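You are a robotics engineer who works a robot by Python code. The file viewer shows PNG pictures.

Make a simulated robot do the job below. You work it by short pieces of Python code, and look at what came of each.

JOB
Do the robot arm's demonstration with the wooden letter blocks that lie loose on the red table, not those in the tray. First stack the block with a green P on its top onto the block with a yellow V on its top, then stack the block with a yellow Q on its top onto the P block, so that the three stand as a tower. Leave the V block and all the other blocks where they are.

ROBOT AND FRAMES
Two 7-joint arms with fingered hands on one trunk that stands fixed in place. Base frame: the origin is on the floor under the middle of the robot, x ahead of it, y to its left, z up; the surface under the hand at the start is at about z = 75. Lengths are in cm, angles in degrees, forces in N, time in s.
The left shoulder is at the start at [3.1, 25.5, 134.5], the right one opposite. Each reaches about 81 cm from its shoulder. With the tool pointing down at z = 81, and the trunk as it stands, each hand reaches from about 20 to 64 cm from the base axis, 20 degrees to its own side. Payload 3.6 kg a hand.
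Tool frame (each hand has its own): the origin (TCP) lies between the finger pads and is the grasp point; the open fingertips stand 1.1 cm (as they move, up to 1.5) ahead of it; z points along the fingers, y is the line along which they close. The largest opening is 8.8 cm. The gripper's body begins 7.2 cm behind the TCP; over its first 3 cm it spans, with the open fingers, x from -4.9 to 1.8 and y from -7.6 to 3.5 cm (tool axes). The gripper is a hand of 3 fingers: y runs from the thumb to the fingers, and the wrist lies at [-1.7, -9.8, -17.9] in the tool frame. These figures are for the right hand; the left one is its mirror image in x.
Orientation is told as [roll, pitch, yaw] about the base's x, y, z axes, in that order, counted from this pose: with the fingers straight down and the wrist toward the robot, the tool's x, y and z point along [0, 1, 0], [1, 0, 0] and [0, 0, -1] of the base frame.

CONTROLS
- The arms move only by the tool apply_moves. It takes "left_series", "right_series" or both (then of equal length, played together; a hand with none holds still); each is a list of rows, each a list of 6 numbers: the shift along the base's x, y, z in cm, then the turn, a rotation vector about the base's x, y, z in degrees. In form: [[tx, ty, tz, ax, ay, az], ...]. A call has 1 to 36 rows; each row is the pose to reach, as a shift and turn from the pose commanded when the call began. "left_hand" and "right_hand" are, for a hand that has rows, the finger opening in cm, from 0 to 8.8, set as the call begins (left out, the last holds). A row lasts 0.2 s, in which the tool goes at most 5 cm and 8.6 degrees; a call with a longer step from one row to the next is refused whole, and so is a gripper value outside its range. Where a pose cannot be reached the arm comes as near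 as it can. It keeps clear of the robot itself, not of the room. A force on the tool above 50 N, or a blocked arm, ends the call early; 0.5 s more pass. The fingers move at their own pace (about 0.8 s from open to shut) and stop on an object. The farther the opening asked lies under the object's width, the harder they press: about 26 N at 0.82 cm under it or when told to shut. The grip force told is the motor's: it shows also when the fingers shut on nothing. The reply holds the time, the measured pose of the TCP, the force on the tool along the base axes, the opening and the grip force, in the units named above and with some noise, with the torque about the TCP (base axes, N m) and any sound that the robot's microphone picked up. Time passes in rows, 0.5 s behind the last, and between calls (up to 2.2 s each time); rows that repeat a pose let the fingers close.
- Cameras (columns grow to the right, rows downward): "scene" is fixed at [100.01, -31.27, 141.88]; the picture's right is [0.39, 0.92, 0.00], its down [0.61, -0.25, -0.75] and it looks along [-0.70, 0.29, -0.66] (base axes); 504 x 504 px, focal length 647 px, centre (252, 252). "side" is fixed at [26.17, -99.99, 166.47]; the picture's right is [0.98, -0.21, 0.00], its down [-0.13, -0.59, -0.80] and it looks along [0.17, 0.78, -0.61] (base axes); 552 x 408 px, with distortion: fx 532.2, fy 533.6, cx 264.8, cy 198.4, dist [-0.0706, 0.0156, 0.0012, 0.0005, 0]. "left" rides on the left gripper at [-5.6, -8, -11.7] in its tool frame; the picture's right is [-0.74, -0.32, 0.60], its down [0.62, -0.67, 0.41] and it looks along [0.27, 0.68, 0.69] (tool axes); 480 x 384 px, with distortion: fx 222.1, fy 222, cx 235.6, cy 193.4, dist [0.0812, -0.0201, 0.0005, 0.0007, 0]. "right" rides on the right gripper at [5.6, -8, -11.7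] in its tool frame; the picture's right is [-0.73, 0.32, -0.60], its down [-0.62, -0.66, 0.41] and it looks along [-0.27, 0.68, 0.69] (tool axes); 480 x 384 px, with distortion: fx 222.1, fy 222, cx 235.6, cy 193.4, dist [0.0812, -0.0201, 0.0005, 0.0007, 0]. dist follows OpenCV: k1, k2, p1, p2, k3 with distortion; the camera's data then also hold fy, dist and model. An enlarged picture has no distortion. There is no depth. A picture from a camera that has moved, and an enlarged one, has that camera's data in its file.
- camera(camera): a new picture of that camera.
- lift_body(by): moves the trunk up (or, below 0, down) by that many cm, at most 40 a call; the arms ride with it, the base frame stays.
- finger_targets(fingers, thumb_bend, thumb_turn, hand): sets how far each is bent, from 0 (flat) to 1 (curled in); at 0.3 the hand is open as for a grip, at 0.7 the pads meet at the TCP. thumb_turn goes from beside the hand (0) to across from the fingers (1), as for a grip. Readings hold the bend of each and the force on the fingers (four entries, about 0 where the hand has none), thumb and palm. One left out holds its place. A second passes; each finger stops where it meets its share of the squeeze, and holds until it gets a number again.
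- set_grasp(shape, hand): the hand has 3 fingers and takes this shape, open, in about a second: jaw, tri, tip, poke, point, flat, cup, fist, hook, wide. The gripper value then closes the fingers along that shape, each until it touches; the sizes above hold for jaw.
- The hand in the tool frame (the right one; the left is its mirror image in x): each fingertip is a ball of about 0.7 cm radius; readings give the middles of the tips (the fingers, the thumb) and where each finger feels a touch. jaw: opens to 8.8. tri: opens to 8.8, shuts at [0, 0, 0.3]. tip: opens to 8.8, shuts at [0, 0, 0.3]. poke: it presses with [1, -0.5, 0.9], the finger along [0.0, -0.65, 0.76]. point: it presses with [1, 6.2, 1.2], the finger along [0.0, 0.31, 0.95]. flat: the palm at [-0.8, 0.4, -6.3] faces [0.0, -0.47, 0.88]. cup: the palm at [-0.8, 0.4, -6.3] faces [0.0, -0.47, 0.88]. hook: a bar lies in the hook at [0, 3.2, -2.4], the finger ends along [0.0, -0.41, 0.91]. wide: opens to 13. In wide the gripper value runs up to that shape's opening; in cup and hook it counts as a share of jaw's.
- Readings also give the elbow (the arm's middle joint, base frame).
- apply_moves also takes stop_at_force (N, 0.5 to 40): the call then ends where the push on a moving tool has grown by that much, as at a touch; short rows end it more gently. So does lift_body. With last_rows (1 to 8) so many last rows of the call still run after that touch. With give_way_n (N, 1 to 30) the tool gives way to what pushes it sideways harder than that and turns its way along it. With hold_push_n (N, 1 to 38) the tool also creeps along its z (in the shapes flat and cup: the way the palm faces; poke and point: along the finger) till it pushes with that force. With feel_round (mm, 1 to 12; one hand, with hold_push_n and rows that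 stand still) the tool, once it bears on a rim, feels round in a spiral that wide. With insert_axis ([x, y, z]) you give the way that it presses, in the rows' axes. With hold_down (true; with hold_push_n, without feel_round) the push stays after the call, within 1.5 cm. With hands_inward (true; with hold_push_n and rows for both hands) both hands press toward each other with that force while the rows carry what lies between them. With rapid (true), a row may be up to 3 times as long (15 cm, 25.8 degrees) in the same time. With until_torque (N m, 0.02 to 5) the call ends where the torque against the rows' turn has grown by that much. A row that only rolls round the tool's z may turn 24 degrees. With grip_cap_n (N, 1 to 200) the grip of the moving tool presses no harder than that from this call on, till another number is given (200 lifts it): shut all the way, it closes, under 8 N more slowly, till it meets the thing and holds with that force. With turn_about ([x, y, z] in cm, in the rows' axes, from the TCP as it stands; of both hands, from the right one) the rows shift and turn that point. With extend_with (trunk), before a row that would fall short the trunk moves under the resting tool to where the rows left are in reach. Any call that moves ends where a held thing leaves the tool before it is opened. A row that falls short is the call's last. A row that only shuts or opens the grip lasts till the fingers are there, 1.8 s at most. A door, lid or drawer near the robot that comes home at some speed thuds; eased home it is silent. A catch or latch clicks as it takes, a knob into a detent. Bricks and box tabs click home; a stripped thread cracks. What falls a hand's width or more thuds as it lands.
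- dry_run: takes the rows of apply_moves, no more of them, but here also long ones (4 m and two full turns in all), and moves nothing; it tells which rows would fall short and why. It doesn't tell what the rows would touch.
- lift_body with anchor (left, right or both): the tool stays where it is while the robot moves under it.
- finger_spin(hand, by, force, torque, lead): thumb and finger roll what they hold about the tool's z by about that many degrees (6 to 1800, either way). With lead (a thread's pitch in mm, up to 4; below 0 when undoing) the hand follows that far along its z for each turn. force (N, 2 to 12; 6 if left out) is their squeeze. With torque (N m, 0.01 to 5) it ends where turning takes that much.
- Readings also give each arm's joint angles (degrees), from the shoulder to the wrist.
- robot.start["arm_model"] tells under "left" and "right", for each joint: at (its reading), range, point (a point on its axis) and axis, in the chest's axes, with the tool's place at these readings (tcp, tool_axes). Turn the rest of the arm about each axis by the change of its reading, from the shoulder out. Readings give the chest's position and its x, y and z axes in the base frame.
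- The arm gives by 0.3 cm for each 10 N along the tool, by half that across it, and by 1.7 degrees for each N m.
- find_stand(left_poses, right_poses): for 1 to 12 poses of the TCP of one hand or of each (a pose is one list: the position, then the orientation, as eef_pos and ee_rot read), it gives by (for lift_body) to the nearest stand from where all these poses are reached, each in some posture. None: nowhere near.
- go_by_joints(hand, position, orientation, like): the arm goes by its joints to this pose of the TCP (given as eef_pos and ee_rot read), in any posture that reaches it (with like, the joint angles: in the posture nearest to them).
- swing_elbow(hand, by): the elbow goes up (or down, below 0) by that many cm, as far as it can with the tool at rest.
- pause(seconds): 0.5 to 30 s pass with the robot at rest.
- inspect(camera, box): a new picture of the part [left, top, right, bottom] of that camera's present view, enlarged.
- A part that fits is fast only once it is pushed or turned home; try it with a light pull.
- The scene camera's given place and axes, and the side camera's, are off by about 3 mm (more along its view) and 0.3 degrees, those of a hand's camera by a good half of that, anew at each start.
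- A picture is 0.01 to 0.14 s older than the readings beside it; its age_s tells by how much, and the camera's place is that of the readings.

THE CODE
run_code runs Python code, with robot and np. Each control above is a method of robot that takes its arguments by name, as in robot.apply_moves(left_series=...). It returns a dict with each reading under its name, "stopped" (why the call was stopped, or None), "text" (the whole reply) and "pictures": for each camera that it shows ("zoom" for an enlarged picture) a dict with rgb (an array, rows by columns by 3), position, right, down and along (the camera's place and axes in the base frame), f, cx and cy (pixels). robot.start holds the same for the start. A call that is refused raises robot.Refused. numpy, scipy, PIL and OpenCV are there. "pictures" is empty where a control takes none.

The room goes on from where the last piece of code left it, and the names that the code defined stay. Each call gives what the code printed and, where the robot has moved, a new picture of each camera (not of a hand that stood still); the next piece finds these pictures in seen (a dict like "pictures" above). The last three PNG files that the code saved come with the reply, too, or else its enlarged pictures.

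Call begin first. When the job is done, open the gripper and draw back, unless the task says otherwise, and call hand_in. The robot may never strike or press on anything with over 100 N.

Request:
begin()

```text
The code runs in /workdir/runs/start0.
t: 0.0
left_eef_pos: [46.77, 2.56, 112.94]
left_ee_rot: [0.2, 0.2, 0.0]
left_contact_force: [0.0, -0.5, 0.1]
left_moment: [0.03, -0.02, -0.02]
left_finger_gap: 8.76
left_finger_force: 0.0
left_shape: jaw
left_bend: [0.3, 0.3, 0.97]
left_finger forces: [0.0, 0.1, 0.1, 0.1, 0.0, 0.0]
left_fingertips: [[-0.99, 5.11, 0.28], [1.09, 5.07, 0.32], [0.08, -5.0, 0.05]]
left_joint angles: [41.6, -1.7, -40.8, 108.4, 0.7, -111.7, 41.0]
left_elbow: [24.49, 22.67, 111.92]
right_eef_pos: [29.07, -29.41, 98.07]
right_ee_rot: [0.0, 0.1, 0.0]
right_contact_force: [0.1, 0.1, -0.1]
right_moment: [0.0, 0.01, -0.04]
right_finger_gap: 8.77
right_finger_force: 0.1
right_shape: jaw
right_bend: [0.3, 0.3, 0.97]
right_finger forces: [0.0, 0.0, 0.0, 0.0, 0.1, 0.1]
right_fingertips: [[1.0, 4.97, 0.32], [-1.0, 5.11, 0.28], [0.06, -5.06, 0.04]]
right_joint angles: [-26.7, 36.6, -1.7, 142.3, 13.4, -72.8, 30.6]
right_elbow: [-6.31, -43.97, 111.01]
trunk travel left (down, up): [-48.6, 27.1]
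chest position: [1.37, -0.01, 134.41]
chest axes: [[0.9996, 0.0002, -0.0293], [-0.0002, 1.0, 0.0009], [0.0293, -0.0009, 0.9996]]
at 0 s; pictures: scene, right, left, side
```

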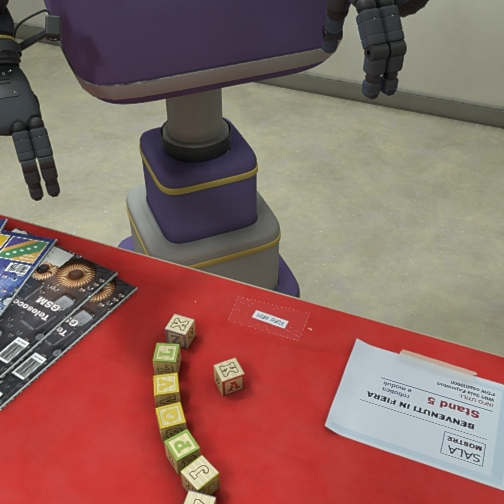

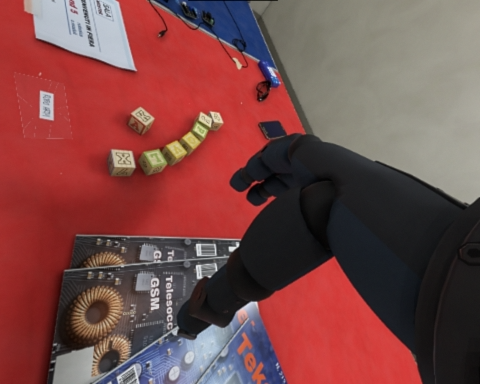

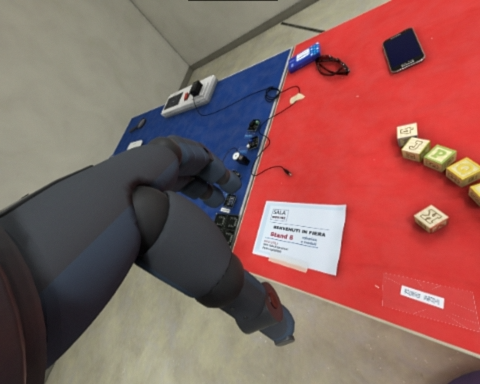

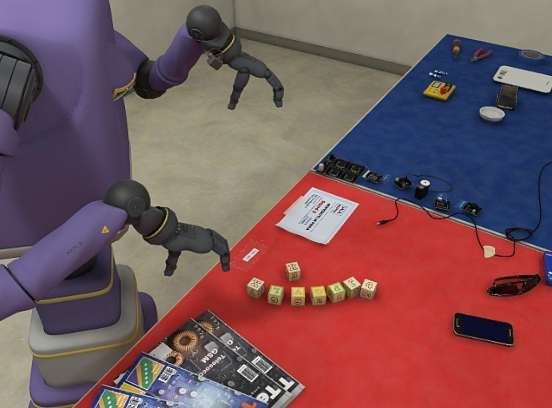

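```python
from PIL import Image
import cv2, json
def save(p,name,scale=1):
    im=Image.fromarray(p['rgb'])
    if scale!=1: im=im.resize((int(im.width*scale),int(im.height*scale)),Image.LANCZOS)
    im.save(name)
r1=robot.inspect(camera='scene',box=[110,300,314,504])
r2=robot.inspect(camera='side',box=[235,225,395,345])
r3=robot.inspect(camera='right',box=[90,80,240,200])
for r in (r1,r2,r3):
    print(r['text']); p=r['pictures']['zoom']; print({k:(v if k!='rgb' else v.shape) for k,v in p.items()})
print(robot.start.keys())
print(robot.start['arm_model'])
for c,p in robot.start['pictures'].items(): print(c,{k:(v if k!='rgb' else v.shape) for k,v in p.items()})
```

```text
2.47 times; it has an f, cx and cy of its own
{'position': array([100.01, -31.27, 141.88]), 'right': array([0.3864, 0.9223, 0.    ]), 'down': array([ 0.6059, -0.2539, -0.7539]), 'along': array([-0.6954,  0.2914, -0.657 ]), 'f': 1599.3, 'cx': 350.8, 'cy': -118.6, 'age_s': 0.042, 'rgb': (504, 504, 3)}
3.40 times; it has an f, cx and cy of its own
{'position': array([ 26.17, -99.99, 166.47]), 'right': array([ 0.9766, -0.2149,  0.    ]), 'down': array([-0.1304, -0.5924, -0.795 ]), 'along': array([ 0.1709,  0.7764, -0.6066]), 'f': 1808.8, 'cx': 103.6, 'cy': -90.3, 'age_s': 0.038, 'rgb': (411, 552, 3)}
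3.25 times; it has an f, cx and cy of its own
{'position': array([ 20.95, -23.79, 109.64]), 'right': array([ 0.3212, -0.734 ,  0.5984]), 'down': array([-0.6645, -0.6249, -0.4097]), 'along': array([ 0.6747, -0.2661, -0.6885]), 'f': 722.7, 'cx': 463.1, 'cy': 362.4, 'age_s': 0.032, 'rgb': (384, 480, 3)}
dict_keys(['stopped', 'text', 't', 'left_eef_pos', 'left_ee_rot', 'left_contact_force', 'left_moment', 'left_finger_gap', 'left_finger_force', 'left_shape', 'left_bend', 'left_finger forces', 'left_fingertips', 'left_joint angles', 'left_elbow', 'right_eef_pos', 'right_ee_rot', 'right_contact_force', 'right_moment', 'right_finger_gap', 'right_finger_force', 'right_shape', 'right_bend', 'right_finger forces', 'right_fingertips', 'right_joint angles', 'right_elbow', 'trunk travel left (down, up)', 'chest position', 'chest axes', 'pictures', 'arm_model'])
{'left': {'at': [41.55, -1.66, -40.76, 108.35, 0.68, -111.68, 41.05], 'range': [[-66.0, 170.0], [-23.0, 147.0], [-147.0, 147.0], [2.0, 144.0], [-164.0, 164.0], [-115.0, 115.0], [-172.0, 172.0]], 'point': [[1.76, 18.78, 0.06], [1.76, 25.58, 0.05], [7.98, 25.3, -6.94], [24.1, 22.75, -21.73], [29.36, 16.45, -16.63], [35.55, 4.51, -2.39], [38.99, 4.51, -6.68]], 'axis': [[0.0, -1.0, 0.0009], [0.7471, 0.0006, 0.6647], [-0.6644, 0.0297, 0.7468], [-0.5024, -0.7575, -0.4168], [-0.316, 0.6096, -0.727], [-0.512, -0.7547, -0.4103], [-0.6255, 0.0002, 0.7802]], 'slides': [False, False, False, False, False, False, False], 'tcp': [45.87, 2.83, -19.98], 'tool_axes': [[-0.0005, 1.0, -0.0006], [0.9995, 0.0005, 0.03], [0.03, -0.0006, -0.9995]]}, 'right': {'at': [-26.74, 36.6, -1.74, 142.26, 13.4, -72.77, 30.59], 'range': [[-66.0, 170.0], [-23.0, 147.0], [-147.0, 147.0], [2.0, 144.0], [-164.0, 164.0], [-115.0, 115.0], [-172.0, 172.0]], 'point': [[1.76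, -18.54, 0.09], [1.76, -25.34, 0.1], [-1.61, -30.93, -6.61], [-6.89, -43.89, -23.62], [2.13, -40.42, -23.37], [18.31, -30.89, -17.83], [21.75, -30.89, -22.13]], 'axis': [[0.0, -1.0, 0.0009], [-0.8938, 0.0004, 0.4484], [-0.36, -0.5969, -0.717], [0.2944, -0.8019, 0.5198], [0.8266, 0.4867, 0.2827], [0.3976, -0.8604, 0.3188], [0.6253, -0.0002, -0.7804]], 'slides': [False, False, False, False, False, False, False], 'tcp': [28.62, -29.22, -35.43], 'tool_axes': [[-0.0005, 1.0, -0.0006], [0.9996, 0.0005, 0.0297], [0.0297, -0.0006, -0.9996]]}}
scene {'position': array([100.01, -31.27, 141.88]), 'right': array([0.3864, 0.9223, 0.    ]), 'down': array([ 0.6059, -0.2539, -0.7539]), 'along': array([-0.6954,  0.2914, -0.657 ]), 'f': 647.3, 'cx': 252.0, 'cy': 252.0, 'age_s': 0.042, 'rgb': (504, 504, 3)}
right {'position': array([ 20.95, -23.79, 109.64]), 'right': array([ 0.3212, -0.734 ,  0.5984]), 'down': array([-0.6645, -0.6249, -0.4097]), 'along': array([ 0.6747, -0.2661, -0.6885]), 'f': 222.1, 'cx': 235.6, 'cy': 193.4, 'fy': 222.0, 'dist': array([ 0.0812, -0.0201,  0.0005,  0.0007,  0.    ]), 'model': 'radial', 'age_s': 0.032, 'rgb': (384, 480, 3)}
left {'position': array([ 38.79,  -3.12, 124.74]), 'right': array([-0.3171, -0.7342, -0.6005]), 'down': array([-0.6669,  0.6227, -0.4092]), 'along': array([ 0.6743,  0.2707, -0.687 ]), 'f': 222.1, 'cx': 235.6, 'cy': 193.4, 'fy': 222.0, 'dist': array([ 0.0812, -0.0201,  0.0005,  0.0007,  0.    ]), 'model': 'radial', 'age_s': 0.05, 'rgb': (384, 480, 3)}
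side {'position': array([ 26.17, -99.99, 166.47]), 'right': array([ 0.9766, -0.2149,  0.    ]), 'down': array([-0.1304, -0.5924, -0.795 ]), 'along': array([ 0.1709,  0.7764, -0.6066]), 'f': 532.2, 'cx': 264.8, 'cy': 198.4, 'fy': 533.6, 'dist': array([-0.0706,  0.0156,  0.0012,  0.0005,  0.    ]), 'model': 'radial', 'age_s': 0.038, 'rgb': (408, 552, 3)}
at 0 s; pictures: 002_zoom.png, 003_zoom.png, 004_zoom.png
```

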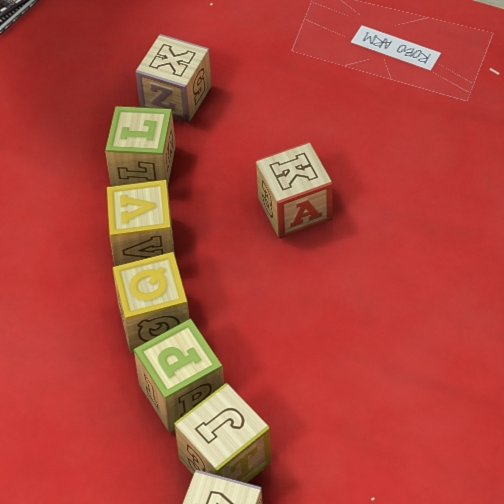

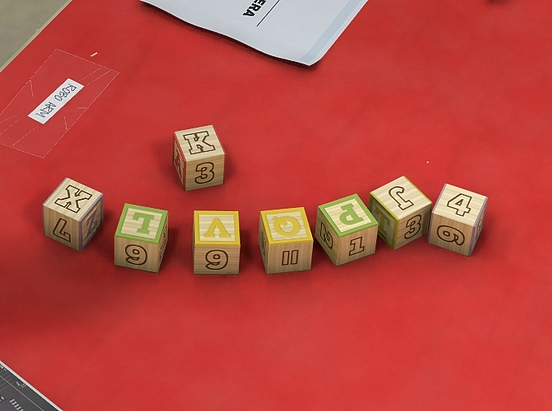

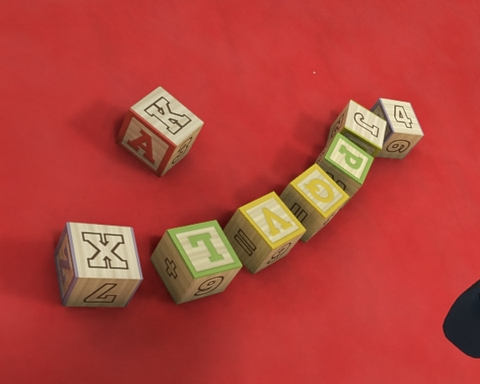

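```python
za=robot.inspect(camera='scene',box=[135,365,235,465])['pictures']['zoom']
zb=robot.inspect(camera='side',box=[280,260,372,328])['pictures']['zoom']
zc=robot.inspect(camera='left',box=[390,110,480,200])['pictures']['zoom']
save(za,'za.png',2);save(zb,'zb.png',2);save(zc,'zc.png',2)
for p in (za,zb,zc): print({k:(v if k!='rgb' else v.shape) for k,v in p.items()})
```

```text
{'position': array([100.01, -31.27, 141.88]), 'right': array([0.3864, 0.9223, 0.    ]), 'down': array([ 0.6059, -0.2539, -0.7539]), 'along': array([-0.6954,  0.2914, -0.657 ]), 'f': 3262.5, 'cx': 589.7, 'cy': -569.5, 'age_s': 0.042, 'rgb': (504, 504, 3)}
{'position': array([ 26.17, -99.99, 166.47]), 'right': array([ 0.9766, -0.2149,  0.    ]), 'down': array([-0.1304, -0.5924, -0.795 ]), 'along': array([ 0.1709,  0.7764, -0.6066]), 'f': 3173.0, 'cx': -90.9, 'cy': -365.4, 'age_s': 0.038, 'rgb': (411, 552, 3)}
{'position': array([ 38.79,  -3.12, 124.74]), 'right': array([-0.3171, -0.7342, -0.6005]), 'down': array([-0.6669,  0.6227, -0.4092]), 'along': array([ 0.6743,  0.2707, -0.687 ]), 'f': 985.7, 'cx': -545.0, 'cy': 355.9, 'age_s': 0.05, 'rgb': (384, 480, 3)}
at 0 s; pictures: za.png, zb.png, zc.png
```

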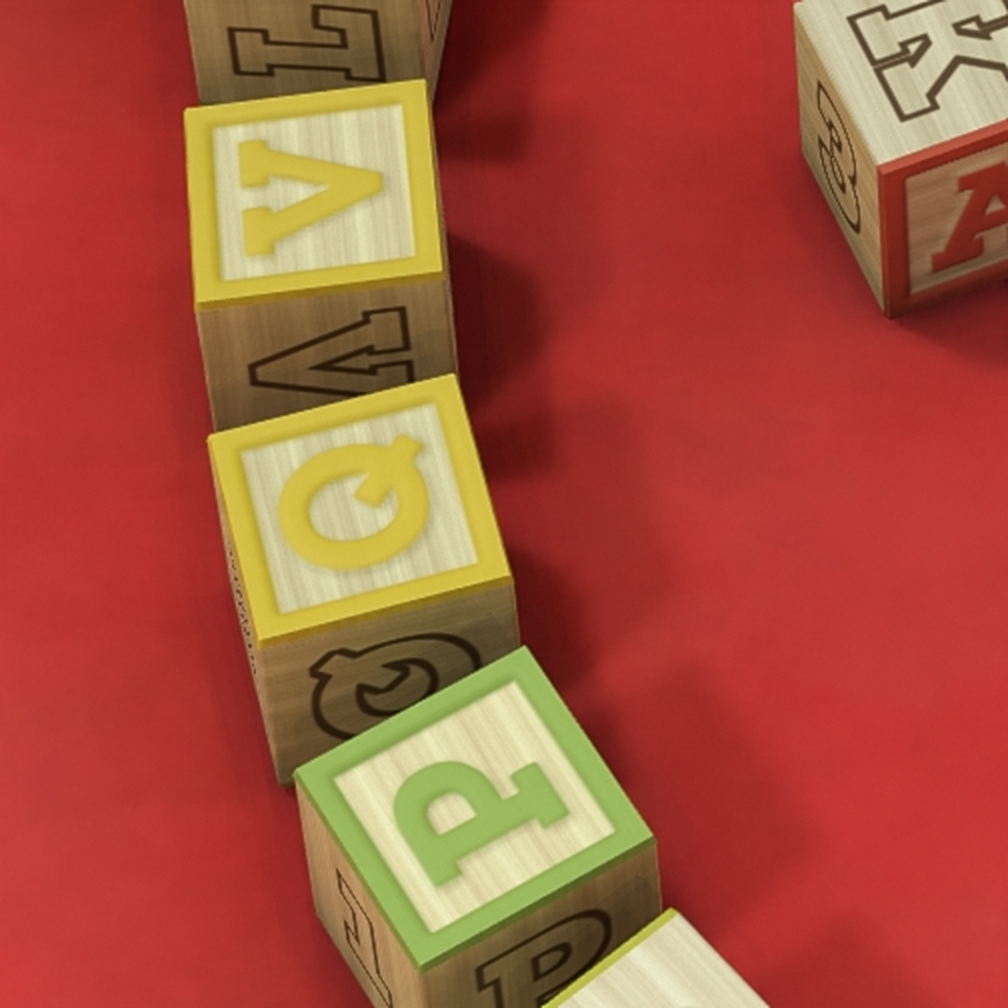

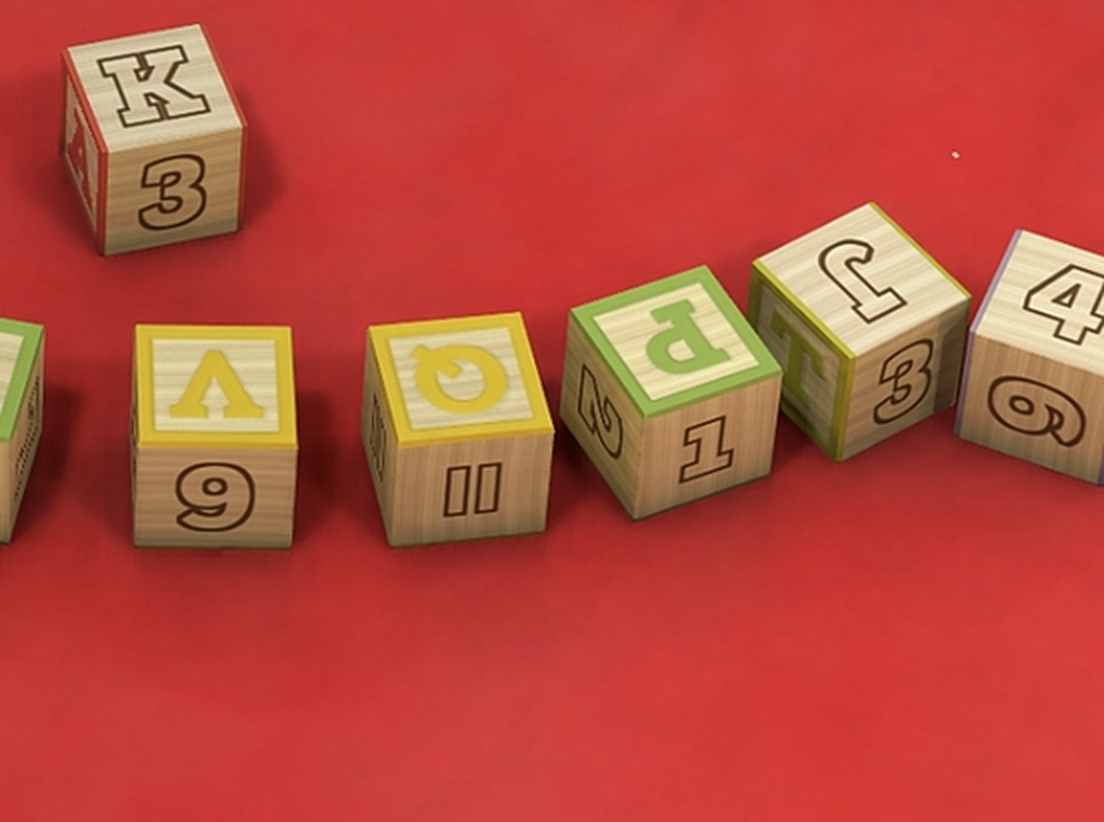

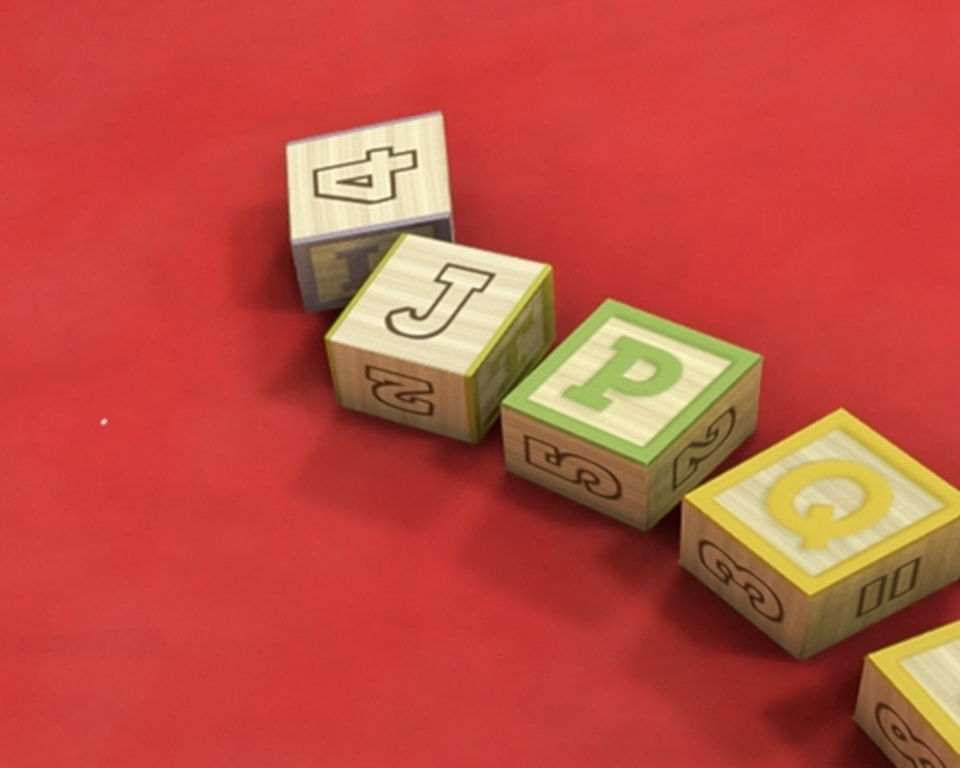

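```python
def ray(p,u,v,s=1):
    u=u/s; v=v/s
    if 'dist' in p:
        K=np.array([[p['f'],0,p['cx']],[0,p.get('fy',p['f']),p['cy']],[0,0,1]])
        x,y=cv2.undistortPoints(np.array([[[u,v]]],float),K,np.array(p['dist']))[0,0]
    else:
        x=(u-p['cx'])/p['f']; y=(v-p['cy'])/p['f']
    d=p['along']+x*p['right']+y*p['down']
    return np.array(p['position']),d/np.linalg.norm(d)
def tri(rs):
    A=np.zeros((3,3));b=np.zeros(3)
    for o,d in rs:
        M=np.eye(3)-np.outer(d,d);A+=M;b+=M@o
    X=np.linalg.solve(A,b)
    return X,[round(float(np.linalg.norm((np.eye(3)-np.outer(d,d))@(X-o))),2) for o,d in rs]
def onz(r,z):
    o,d=r; return o+d*(z-o[2])/d[2]
def proj(p,X,s=1):
    X=np.atleast_2d(X)-p['position']
    c=np.stack([X@p['right'],X@p['down'],X@p['along']],1)
    if 'dist' in p:
        K=np.array([[p['f'],0,p['cx']],[0,p.get('fy',p['f']),p['cy']],[0,0,1]])
        return cv2.projectPoints(c,np.zeros(3),np.zeros(3),K,np.array(p['dist']))[0][:,0]*s
    return np.stack([p['cx']+p['f']*c[:,0]/c[:,2],p['cy']+p['f']*c[:,1]/c[:,2]],1)*s
np.set_printoptions(precision=2,suppress=True,linewidth=160)
# order: (-,-),(-,+),(+,+),(+,-)
obs={'V':{'a':[(185,109),(425,80),(443,270),(197,303)],'b':[(139,443),(135,324),(291,326),(298,445)],'c':[None,None,(868,656),None]},
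'Q':{'a':[(208,437),(455,374),(512,576),(260,642)],'b':[(398,443),(367,326),(520,312),(554,429)],'c':[None,(809,595),(685,497),(841,408)]},
'P':{'a':[(295,771),(525,646),(655,839),(421,968)],'b':[(645,417),(570,309),(706,265),(782,371)],'c':[(763,356),(649,464),(501,405),(609,298)]}}
cams={'a':za,'b':zb,'c':zc}
def sq(C):
    C=np.array(C);c=C.mean(0)
    ex=(C[2]+C[3]-C[0]-C[1])/2; ey=(C[1]+C[2]-C[0]-C[3])/2
    return c,np.linalg.norm(ex),np.linalg.norm(ey),np.degrees(np.arctan2(ex[1],ex[0])),np.degrees(np.arctan2(-ey[0],ey[1]))
for n,o in obs.items():
    C=[]
    for i in range(4):
        X,e=tri([ray(cams[k],*o[k][i],2) for k in o if o[k][i]]);C.append(X);print(n,X,e)
    print(n,sq(C))
    for k in o:
        if all(o[k]): print('  ',k,sq([onz(ray(cams[k],*q,2),78) for q in o[k]]))
print(tri([ray(zb,636,520,2),ray(za,316,913,2)]))
```

```text
V [ 49.18 -23.11  78.11] [0.02, 0.02]
V [ 49.87 -20.25  78.12] [0.05, 0.05]
V [ 52.69 -20.79  77.98] [0.17, 0.06, 0.16]
V [ 52.03 -23.79  78.12] [0.02, 0.02]
V (array([ 50.94, -21.99,  78.08]), np.float64(2.902135174914795), np.float64(3.007995806746545), np.float64(-12.101047747325591), np.float64(-13.026066827914324))
   a (array([ 50.87, -22.03,  78.  ]), np.float64(2.8991974559003615), np.float64(2.9252348277707436), np.float64(-13.44472775768107), np.float64(-13.657382254601666))
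   b (array([ 50.97, -21.88,  78.  ]), np.float64(2.93989895708437), np.float64(2.97901780099376), np.float64(-13.385998596937156), np.float64(-13.290960034691393))
Q [ 53.86 -24.18  78.11] [0.06, 0.06]
Q [ 54.14 -21.11  77.98] [0.17, 0.04, 0.15]
Q [ 57.04 -21.38  77.96] [0.16, 0.05, 0.13]
Q [ 56.78 -24.29  77.95] [0.17, 0.04, 0.15]
Q (array([ 55.45, -22.74,  78.  ]), np.float64(2.915780504705929), np.float64(3.004238569018514), np.float64(-3.8338909676344914), np.float64(-5.085712851176094))
   a (array([ 55.42, -22.87,  78.  ]), np.float64(2.9163915056224674), np.float64(2.934865940720437), np.float64(-4.9013558075797095), np.float64(-5.288173423873231))
   b (array([ 55.47, -22.69,  78.  ]), np.float64(2.938642811858065), np.float64(2.9589387116961747), np.float64(-5.543799965048738), np.float64(-5.1938696738374786))
P [ 58.52 -24.4   77.95] [0.17, 0.05, 0.14]
P [ 57.98 -21.53  77.98] [0.16, 0.05, 0.14]
P [ 60.86 -20.97  77.93] [0.18, 0.07, 0.15]
P [ 61.4  -23.86  77.96] [0.16, 0.04, 0.13]
P (array([ 59.69, -22.69,  77.96]), np.float64(2.931942888132569), np.float64(2.935003217766275), np.float64(10.842905925067297), np.float64(10.501639112502419))
   a (array([ 59.67, -22.86,  78.  ]), np.float64(2.9431126278659665), np.float64(2.9224720876204944), np.float64(10.699797761676656), np.float64(10.45341821137003))
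   b (array([ 59.71, -22.67,  78.  ]), np.float64(2.9243150764010934), np.float64(2.9432350588701843), np.float64(10.596563983811594), np.float64(10.141602736160248))
   c (array([ 59.67, -22.53,  78.  ]), np.float64(2.9198684956050656), np.float64(2.937910107298512), np.float64(10.986503784019979), np.float64(10.768553619598185))
(array([ 58.57, -24.56,  75.3 ]), [0.05, 0.05])
at 0 s; pictures: none, as the robot has not moved
```

```python
zs=r2['pictures']['zoom']
nb={'J':[(850,358),(752,262),(872,202),(971,298)],'K':[(104,152),(62,50),(200,24),(247,124)]}
B={}
for n,q in nb.items():
    C=[onz(ray(zb,*x,2),78) for x in q]; print(n,np.array(C)[:,:2].tolist(),sq(C)); B[n]=np.array(C)
for n,q in {'L':[(114,235),(125,203),(168,210),(158,243)],'X':[(42,206),(64,178),(104,194),(83,222)],'4':[(431,212),(445,183),(488,196),(476,226)]}.items():
    C=[onz(ray(zs,*x),78) for x in q]; print(n,sq(C)); B[n]=np.array(C)
for n in obs: B[n]=np.array([onz(ray(zb,*x,2),78) for x in obs[n]['b']])
for hand,yaw0 in (('right',90),('left',-90),('right',-90),('left',90)):
    poses=[[59.7,-22.7,77,0,0,yaw0+10.6],[59.7,-22.7,88,0,0,yaw0+10.6],[55.45,-22.7,77,0,0,yaw0-5.2],[50.9,-22,80,0,0,yaw0-13.3],[50.9,-22,92,0,0,yaw0-13.3]]
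    r=robot.find_stand(**{hand+'_poses':poses}); print(hand,yaw0,r['text'])
```

```text
J [[62.762145873253125, -23.805848337703566], [61.777622947134404, -21.066130022301664], [64.55664353196373, -20.05813136379234], [65.52429761256187, -22.846405237919825]] (array([ 63.66, -21.94,  78.  ]), np.float64(2.9400432734089446), np.float64(2.9312835376781567), np.float64(19.547852021850034), np.float64(19.450365399722116))
K [[50.439310258128785, -15.576092813330035], [50.33102216884379, -12.67032542871047], [53.190307003477386, -12.548096431108462], [53.35789790096359, -15.437481364037183]] (array([ 51.83, -14.06,  78.  ]), np.float64(2.891878632680805), np.float64(2.900857614522263), np.float64(2.5848469804115886), np.float64(2.7255154489200755))
L (array([ 46.22, -20.4 ,  78.  ]), np.float64(2.9237716374702747), np.float64(2.963677098074964), np.float64(-25.49010275252628), np.float64(-26.8333859393763))
X (array([ 42.27, -17.44,  78.  ]), np.float64(3.080769316974524), np.float64(2.900404232719715), np.float64(-40.531406759330835), np.float64(-41.239935268106464))
4 (array([ 67.29, -23.34,  78.  ]), np.float64(2.9917807921409914), np.float64(2.9554609287326836), np.float64(-36.438328724058266), np.float64(-38.111429047635134))
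right 90 by: -40.0
left -90 by: None
right -90 by: -30.0
left 90 by: None
at 0 s; pictures: scene, side
```

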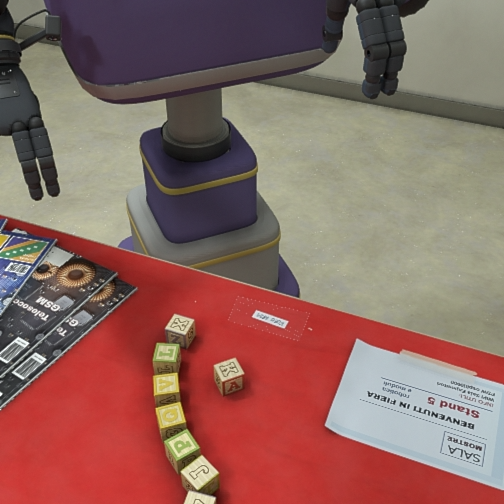

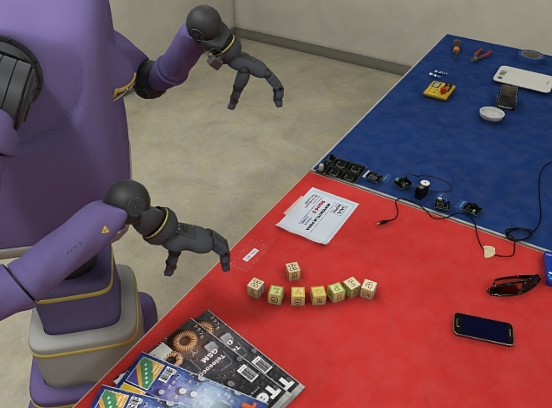

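```python
from scipy.spatial.transform import Rotation as Rot
from scipy.optimize import least_squares
R0=np.array([[0,1,0],[1,0,0],[0,0,-1]],float).T
def Rtool(rpy): return Rot.from_euler('xyz',rpy,degrees=True).as_matrix()@R0
def rpy_of(R): return Rot.from_matrix(R@R0.T).as_euler('xyz',degrees=True)
def Rgrip(yaw,tilt):
    # closing line (tool y) horizontal at base yaw; fingers lean forward (+x) by tilt about it
    R=Rtool([0,0,yaw]); ax=R[:,1]
    Rt=Rot.from_rotvec(ax*np.radians(tilt)).as_matrix()
    if (Rt@R[:,2])[0]*np.sign(tilt)<0: Rt=Rt.T
    return Rt@R
AM=robot.start['arm_model']
def fk(h,q,cp,cax):
    m=AM[h];R=np.eye(3);t=np.zeros(3);pts=[]
    for i in range(7):
        a=np.array(m['axis'][i]);a/=np.linalg.norm(a);p=np.array(m['point'][i])
        pts.append(R@p+t)
        Ri=Rot.from_rotvec(a*np.radians(q[i]-m['at'][i])).as_matrix()
        t=R@(p-Ri@p)+t;R=R@Ri
    C=np.array(cax).T
    return cp+C@(R@np.array(m['tcp'])+t),C@R@np.array(m['tool_axes']).T,[cp+C@p for p in pts]
cp=np.array(robot.start['chest position']);cax=np.array(robot.start['chest axes'])
print(fk('right',robot.start['right_joint angles'],cp,cax)[:2])
def ik(h,pos,R,cp,q0):
    rg=np.array(AM[h]['range']);mid=rg.mean(1);w=(rg[:,1]-rg[:,0])/2
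    def f(q):
        p,Rr,_=fk(h,q,cp,cax)
        return np.r_[p-pos,Rot.from_matrix(Rr@R.T).as_rotvec()*30,0.1*((q-mid)/w)**3]
    s=least_squares(f,q0,bounds=(rg[:,0],rg[:,1]));return s.x,np.linalg.norm(s.fun[:6])
for tilt in (0,10,15,20,25,30):
    poses=[[*p,*rpy_of(Rgrip(y,tilt))] for p,y in (([59.7,-22.7,77],100.6),([59.7,-22.7,86],100.6),([55.45,-22.7,77],84.8),([50.9,-22,80],76.7),([50.9,-22,92],76.7))]
    print('tilt',tilt,robot.find_stand(right_poses=[list(map(float,p)) for p in poses])['text'])
    for dz in (-20,-25,-30,-35):
        q,e=ik('right',np.array([59.7,-22.7,77]),Rgrip(100.6,tilt),cp+[0,0,dz],[50,30,0,50,0,-50,30])
        print('   ',dz,q.round(0),round(e,2),fk('right',q,cp+[0,0,dz],cax)[2][3])
sc=robot.start['pictures']['scene']
print('edge',[onz(ray(sc,*x),75) for x in ((0,217),(250,285),(500,349))])
```

```text
(array([ 28.98, -29.2 ,  98.18]), array([[-0.,  1.,  0.],
       [ 1.,  0.,  0.],
       [ 0.,  0., -1.]]))
tilt 0 by: -40.0
    -20 [  71.   11.  -66.   11.  103.  -81. -109.] 2.64 [ 32.75 -28.62 104.74]
    -25 [  76.   11.  -69.   11.  106.  -86. -106.] 1.52 [ 33.4  -28.72 102.09]
    -30 [  80.   11.  -63.   11.  100.  -91. -103.] 0.71 [ 33.89 -28.79  99.54]
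    -35 [  84.   11.  -59.   11.   96.  -96. -100.] 0.23 [ 34.18 -28.85  97.05]
tilt 10 by: -40.0
    -20 [  69.   11.  -47.   11.   88.  -78. -116.] 0.29 [ 32.54 -29.12 104.3 ]
    -25 [  68.   20.  -56.   33.   95.  -80. -102.] 0.0 [ 31.46 -33.87  99.11]
    -30 [ 72.  25. -60.  41. 100. -81. -95.] 0.0 [ 31.36 -36.09  96.11]
    -35 [ 77.  27. -64.  46. 104. -83. -90.] 0.0 [ 31.53 -37.24  93.62]
tilt 15 by: -30.0
    -20 [  62.   19.  -49.   32.   91.  -74. -109.] 0.0 [ 30.34 -33.48 101.18]
    -25 [  65.   25.  -55.   44.   95.  -75. -100.] 0.0 [ 29.97 -36.43  97.65]
    -30 [ 69.  29. -58.  51.  99. -77. -94.] 0.0 [ 30.09 -38.17  94.91]
    -35 [ 74.  31. -61.  54. 102. -79. -89.] 0.0 [ 30.38 -39.18  92.52]
tilt 20 by: -30.0
    -20 [  58.   23.  -48.   42.   91.  -70. -107.] 0.0 [ 28.67 -35.73  99.55]
    -25 [ 61.  28. -52.  52.  94. -71. -99.] 0.0 [ 28.59 -38.12  96.37]
    -30 [ 66.  32. -55.  58.  97. -73. -94.] 0.0 [ 28.85 -39.7   93.73]
    -35 [ 71.  34. -58.  61. 100. -75. -89.] 0.0 [ 29.25 -40.67  91.38]
tilt 25 by: -30.0
    -20 [  53.   26.  -45.   50.   89.  -66. -108.] 0.0 [ 27.18 -37.16  98.19]
    -25 [  57.   31.  -49.   58.   92.  -67. -100.] 0.0 [ 27.25 -39.32  95.13]
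    -30 [ 62.  34. -52.  64.  95. -69. -94.] 0.0 [ 27.62 -40.85  92.53]
    -35 [ 68.  36. -55.  67.  97. -71. -89.] 0.0 [ 28.12 -41.84  90.2 ]
tilt 30 by: -30.0
    -20 [  49.   28.  -42.   55.   88.  -62. -109.] 0.0 [ 25.76 -38.12  96.91]
    -25 [  53.   32.  -45.   63.   90.  -64. -102.] 0.0 [ 25.93 -40.18  93.89]
    -30 [ 58.  36. -49.  69.  92. -66. -95.] 0.0 [ 26.4  -41.71  91.29]
    -35 [ 64.  38. -51.  72.  95. -68. -90.] 0.0 [ 26.99 -42.75  88.97]
edge [array([  4.66, -37.12,  75.  ]), array([35.99, -4.76, 75.  ]), array([60.35, 21.43, 75.  ])]
at 0 s; pictures: scene, side
```

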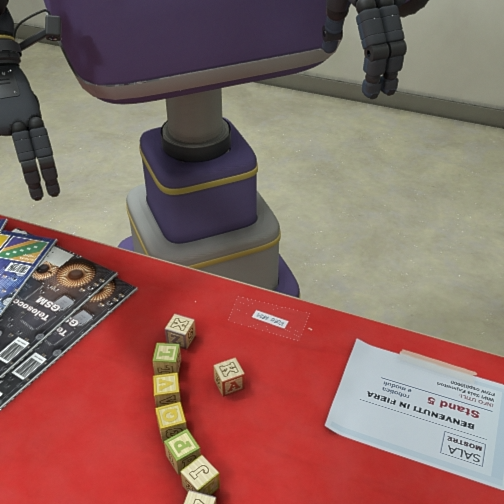

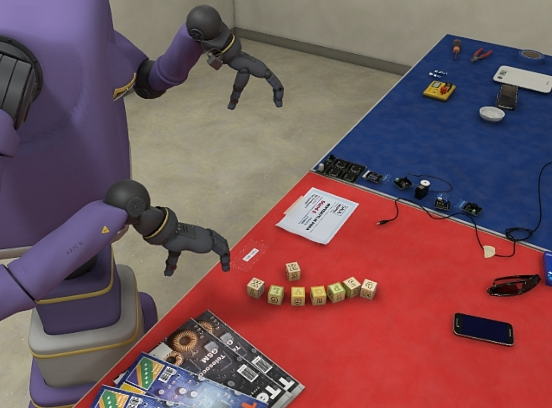

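```python
sd=robot.start['pictures']['side']
for px in ((100,100),(200,88),(320,60)):
    o,d=ray(sc,*px); print(px,[ (o+d*(x-o[0])/d[0]).round(1).tolist() for x in (10,15,20)])
for px in ((10,250),(100,245)):
    o,d=ray(sd,*px); print(px,[ (o+d*(y-o[1])/d[1]).round(1).tolist() for y in (-20,-15,-10)])
last=robot.start
def pose(h,r=None):
    r=r or last
    return np.array(r[h+'_eef_pos'],float),Rtool(r[h+'_ee_rot'])
cmd={h:pose(h) for h in ('left','right')}
def rows_to(h,p,R=None,step=2.5,ang=6,hold=0,start=None):
    p0,R0_=start or cmd[h]
    if R is None: R=R0_
    d=np.array(p,float)-p0; rv=Rot.from_matrix(R@R0_.T).as_rotvec(degrees=True)
    n=int(max(1,np.ceil(np.linalg.norm(d)/step),np.ceil(np.linalg.norm(rv)/ang)))
    rows=[[*(d*k/n),*(rv*k/n)] for k in range(1,n+1)]
    rows+= [rows[-1]]*hold
    return [[float(x) for x in r] for r in rows]
def show(r,h='right'):
    print('t',r['t'],'stopped',r['stopped'])
    for k in ('eef_pos','ee_rot','contact_force','moment','finger_gap','finger_force','finger forces','fingertips','joint angles','elbow'):
        print('  ',k,r[h+'_'+k])
def go(h,p,R=None,step=2.5,ang=6,hold=0,grip=None,quiet=False,**kw):
    global last
    if R is None: R=cmd[h][1]
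    a={h+'_series':rows_to(h,p,R,step,ang,hold)}
    if grip is not None: a[h+'_hand']=grip
    r=robot.apply_moves(**a,**kw); last=r
    cmd[h]=(np.array(p,float),R) if not r['stopped'] else pose(h,r)
    if not quiet: show(r,h)
    return r
print(robot.dry_run(right_series=rows_to('right',[45,-24,104],Rgrip(85,20)))['text'])
```

```text
(100, 100) [[10.0, -18.2, 95.3], [15.0, -19.0, 97.9], [20.0, -19.7, 100.5]]
(200, 88) [[10.0, -2.5, 94.2], [15.0, -4.1, 96.9], [20.0, -5.7, 99.5]]
(320, 60) [[10.0, 18.7, 95.1], [15.0, 16.0, 97.7], [20.0, 13.2, 100.3]]
(10, 250) [[-4.7, -20.0, 99.9], [-6.6, -15.0, 95.8], [-8.6, -10.0, 91.6]]
(100, 245) [[11.5, -20.0, 98.1], [10.6, -15.0, 93.8], [9.7, -10.0, 89.6]]
every row is in reach
right fingertips at the last pose, as now bent (base frame): [[44.5, -18.7, 103.4], [46.4, -18.9, 104.1], [44.5, -29.0, 104.0]]
at 0 s; pictures: scene, side
```

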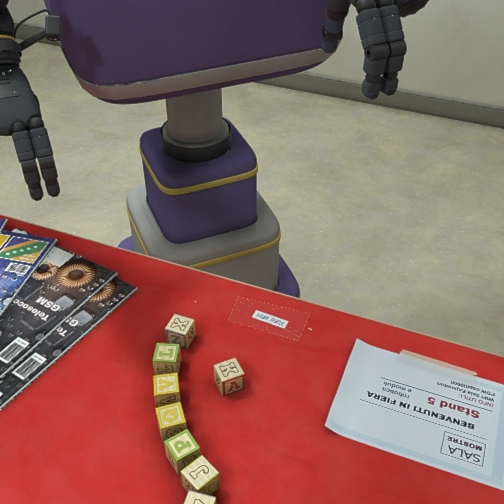

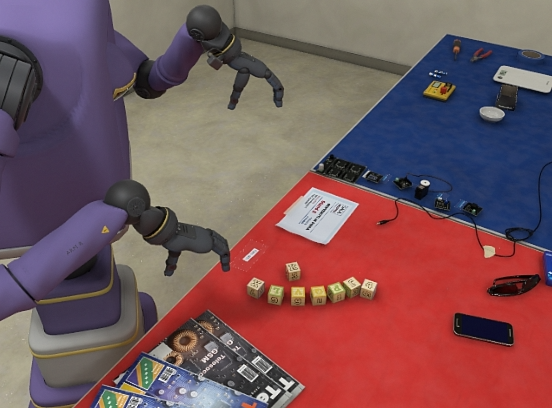

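```python
r=go('right',[45,-24,104],Rgrip(85,20))
r=robot.lift_body(by=-20,anchor='both'); last=r; print(r['text'])
```

```text
t 4.1 stopped None
   eef_pos [45.15, -23.8, 104.14]
   ee_rot [-19.7, -0.1, 85.1]
   contact_force [-0.2, -0.2, -0.4]
   moment [0.01, -0.02, 0.0]
   finger_gap 8.77
   finger_force 0.0
   finger forces [0.1, 0.0, 0.0, 0.0, 0.0, 0.1]
   fingertips [[1.0, 4.97, 0.32], [-1.0, 5.11, 0.28], [0.06, -5.06, 0.04]]
   joint angles [29.6, 49.7, -32.5, 109.8, 74.5, -65.2, -56.7]
   elbow [15.07, -47.92, 116.54]
t: 8.6
left_eef_pos: [46.84, 2.76, 113.01]
left_ee_rot: [0.2, 0.2, 0.1]
left_contact_force: [0.4, 0.3, 0.4]
left_moment: [-0.02, 0.01, 0.0]
left_finger_gap: 8.76
left_finger_force: 0.1
left_shape: jaw
left_bend: [0.3, 0.3, 0.97]
left_finger forces: [0.0, 0.0, 0.1, 0.0, 0.0, 0.0]
left_fingertips: [[-0.99, 5.11, 0.28], [1.09, 5.07, 0.32], [0.08, -5.0, 0.05]]
left_joint angles: [103.0, 13.5, -62.5, 108.8, 63.6, -115.7, 81.5]
left_elbow: [38.11, 30.0, 118.24]
right_eef_pos: [44.91, -23.85, 104.3]
right_ee_rot: [-19.7, -0.2, 85.1]
right_contact_force: [0.3, 0.0, 0.7]
right_moment: [0.02, -0.02, 0.02]
right_finger_gap: 8.77
right_finger_force: 0.1
right_shape: jaw
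right_bend: [0.3, 0.3, 0.97]
right_finger forces: [0.0, 0.0, 0.0, 0.0, 0.1, 0.0]
right_fingertips: [[1.0, 4.97, 0.32], [-1.0, 5.11, 0.28], [0.06, -5.06, 0.04]]
right_joint angles: [57.8, 53.2, -22.6, 123.5, 90.5, -88.1, -35.4]
right_elbow: [24.0, -50.04, 103.51]
trunk travel left (down, up): [-28.6, 47.1]
chest position: [5.84, -0.05, 114.33]
chest axes: [[0.9896, 0.0001, -0.1441], [0.0, 1.0, 0.0008], [0.1441, -0.0008, 0.9896]]
at 9 s; pictures: scene, right, side
```

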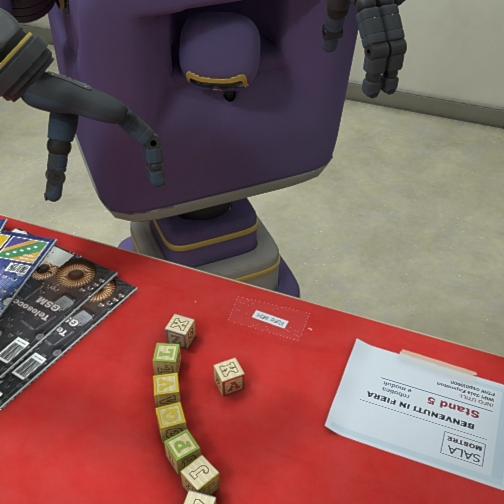

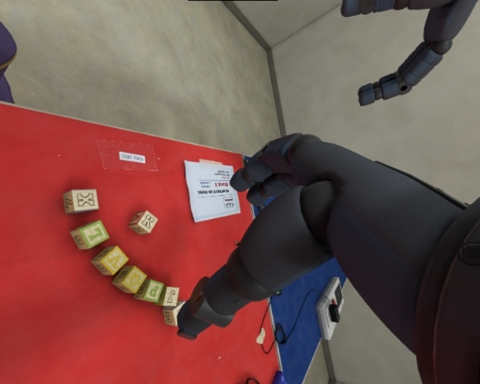

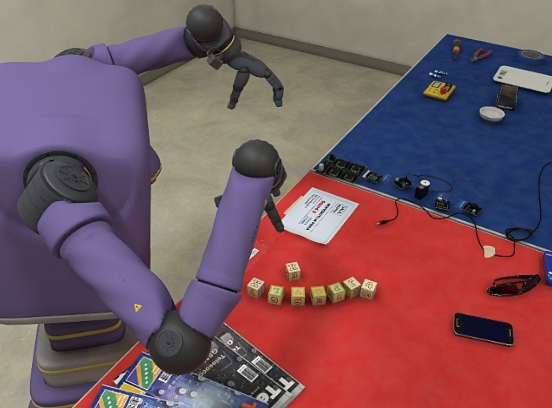

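```python
cp=np.array(last['chest position']);cax=np.array(last['chest axes'])
for tilt in (0,5,10,15):
    q,e=ik('right',np.array([59.7,-22.7,77]),Rgrip(100.6,tilt),cp,[50,30,0,50,0,-50,30])
    print(tilt,q.round(0),round(e,2),fk('right',q,cp,cax)[2][3])
    print(robot.dry_run(right_series=rows_to('right',[59.7,-22.7,77],Rgrip(100.6,tilt)))['text'])
for g in (6,5,4,3,2.2):
    r=go('right',cmd['right'][0],hold=4,grip=g,quiet=True)
    print(g,r['right_finger_gap'],r['right_fingertips'],r['right_bend'])
```

```text
0 [ 71.  20. -60.  33.  97. -82. -98.] 0.0 [ 35.09 -33.86 101.75]
every row is in reach
right fingertips at the last pose, as now bent (base frame): [[57.8, -17.7, 76.9], [59.7, -17.3, 76.9], [60.6, -27.5, 77.1]]
5 [ 68.  26. -59.  45.  97. -77. -96.] 0.0 [ 33.55 -36.57 100.63]
every row is in reach
right fingertips at the last pose, as now bent (base frame): [[57.8, -17.6, 76.8], [59.8, -17.3, 77.0], [60.6, -27.5, 77.1]]
10 [ 64.  29. -57.  53.  95. -73. -95.] 0.0 [ 32.11 -38.41  99.63]
every row is in reach
right fingertips at the last pose, as now bent (base frame): [[57.8, -17.6, 76.7], [59.8, -17.3, 77.1], [60.6, -27.5, 77.1]]
15 [ 61.  32. -54.  59.  93. -69. -95.] 0.0 [ 30.71 -39.76  98.64]
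every row is in reach
right fingertips at the last pose, as now bent (base frame): [[57.9, -17.6, 76.7], [59.8, -17.3, 77.2], [60.7, -27.5, 77.1]]
6 6.1 [[0.98, 3.74, 0.44], [-0.97, 3.66, 0.36], [0.0, -3.76, 0.29]] [0.43, 0.42, 0.99]
5 5.03 [[1.0, 3.24, 0.41], [-0.96, 3.15, 0.44], [-0.05, -3.31, 0.33]] [0.47, 0.46, 1.0]
4 3.94 [[0.99, 2.7, 0.43], [-1.03, 2.73, 0.35], [0.05, -2.78, 0.14]] [0.52, 0.52, 1.0]
3 2.9 [[1.03, 2.24, 0.44], [-0.99, 2.25, 0.4], [0.08, -2.29, 0.18]] [0.57, 0.57, 1.0]
2.2 2.13 [[1.05, 1.75, 0.45], [-1.03, 1.8, 0.46], [-0.04, -1.96, 0.23]] [0.6, 0.6, 1.0]
at 17 s; pictures: scene, right, side
```

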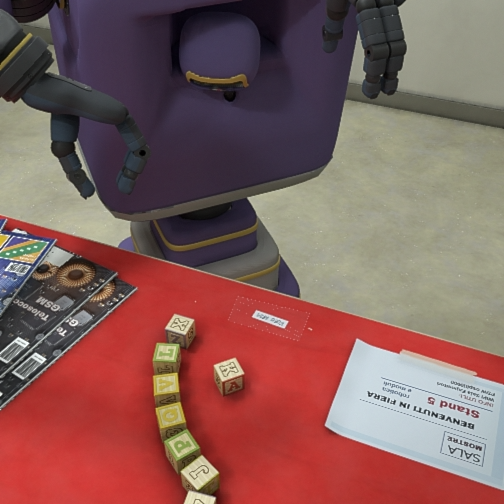

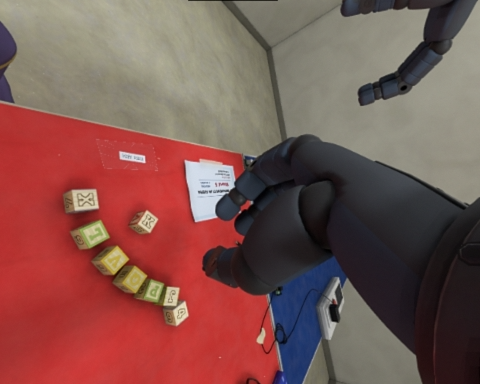

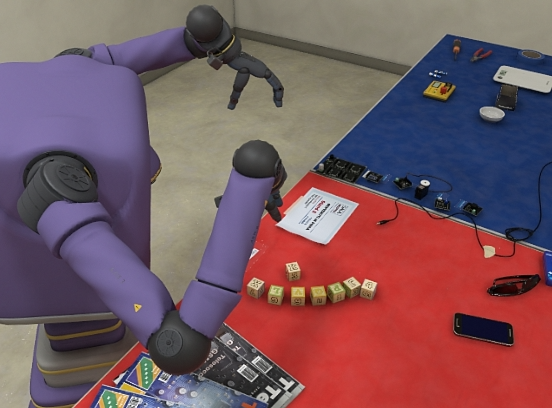

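```python
r=go('right',[57,-22.7,92],Rgrip(100.6,0),grip=5.5,quiet=True)
r=go('right',[59.69,-22.68,83],Rgrip(100.6,0),step=1.5,hold=2)
print(r['chest position'])
```

```text
t 21.1 stopped None
   eef_pos [59.64, -22.41, 83.21]
   ee_rot [0.0, -0.1, 100.9]
   contact_force [-1.2, 1.3, -0.1]
   moment [0.0, -0.01, 0.03]
   finger_gap 5.46
   finger_force 0.1
   finger forces [0.0, 0.0, 0.0, 0.0, 0.0, 0.0]
   fingertips [[0.98, 3.54, 0.38], [-0.99, 3.48, 0.38], [0.01, -3.65, 0.17]]
   joint angles [68.0, 22.7, -42.5, 48.6, 83.8, -92.3, -86.4]
   elbow [33.91, -35.68, 101.3]
[5.89, -0.14, 114.46]
at 21 s; pictures: scene, right, side
```

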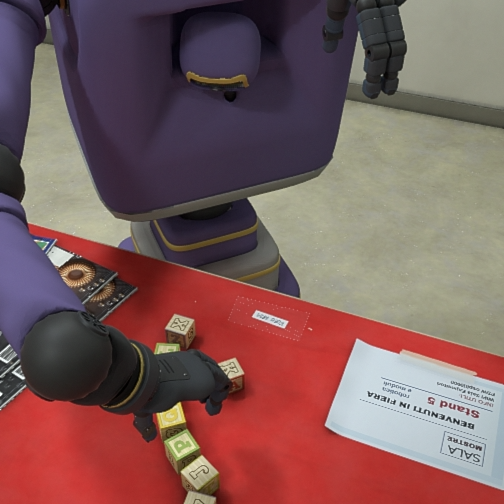

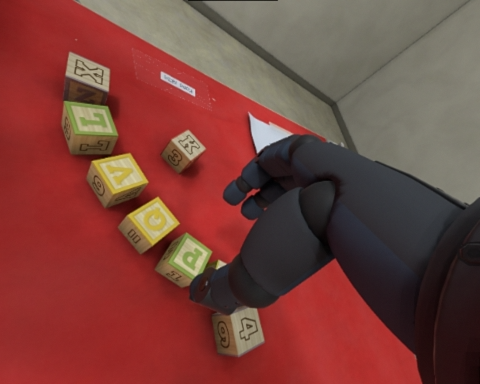

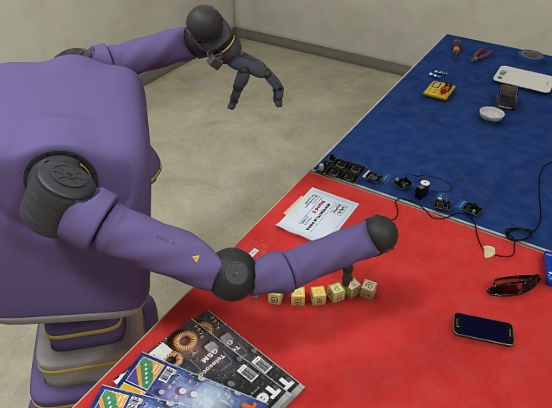

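```python
def meas(h='right',n=4):
    global last
    P=[];E=[];F=[];T=[]
    for i in range(n):
        r=robot.pause(seconds=0.5); last=r
        P.append(r[h+'_eef_pos']);E.append(Rtool(r[h+'_ee_rot']));F.append(r[h+'_contact_force']);T.append(r[h+'_fingertips'])
    R=Rot.from_matrix(np.array(E)).mean().as_matrix()
    return np.mean(P,0),R,np.mean(F,0),np.mean(T,0),np.std(P,0)
m=meas(n=6);print(m[0],rpy_of(m[1]),m[2],m[3],m[4])
S=2.95
blk={'V':(50.93,-21.95,78,-13.3),'Q':(55.45,-22.72,78,-5.2),'P':(59.69,-22.68,78,10.6)}
def corners(b,dz=0):
    x,y,z,a=b;c,s=np.cos(np.radians(a)),np.sin(np.radians(a))
    return np.array([[x+c*i*S/2-s*j*S/2,y+s*i*S/2+c*j*S/2,z+dz] for i,j in ((-1,-1),(-1,1),(1,1),(1,-1))])
def overlay(p,name,blocks=(),tips=None,s=2):
    im=cv2.resize(p['rgb'],None,fx=s,fy=s,interpolation=cv2.INTER_CUBIC).copy()
    for b in blocks:
        for q in proj(p,corners(b),s): cv2.drawMarker(im,tuple(int(round(x)) for x in q),(0,255,255),cv2.MARKER_CROSS,10,1)
    if tips is not None:
        for X in tips:
            q=proj(p,X,s)[0]; rad=0.7*p['f']*s/((X-p['position'])@p['along'])
            cv2.circle(im,tuple(int(round(x)) for x in q),int(rad),(255,255,255),1)
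    Image.fromarray(im).save(name)
tips=m[0]+m[3]@m[1].T
h1=robot.inspect(camera='right',box=[80,140,290,308])['pictures']['zoom']
s1=robot.inspect(camera='scene',box=[120,365,245,490])['pictures']['zoom']
d1=robot.inspect(camera='side',box=[285,250,385,324])['pictures']['zoom']
overlay(h1,'h1.png',blk.values(),tips);overlay(s1,'s1.png',blk.values(),tips);overlay(d1,'d1.png',blk.values(),tips)
```

```text
[ 59.64 -22.41  83.22] [  0.   -0.1 100.9] [-0.08  0.3   0.27] [[ 0.98  3.54  0.38]
 [-0.99  3.48  0.38]
 [ 0.01 -3.65  0.17]] [0. 0. 0.]
at 24 s; pictures: scene, side, h1.png, s1.png, d1.png
```

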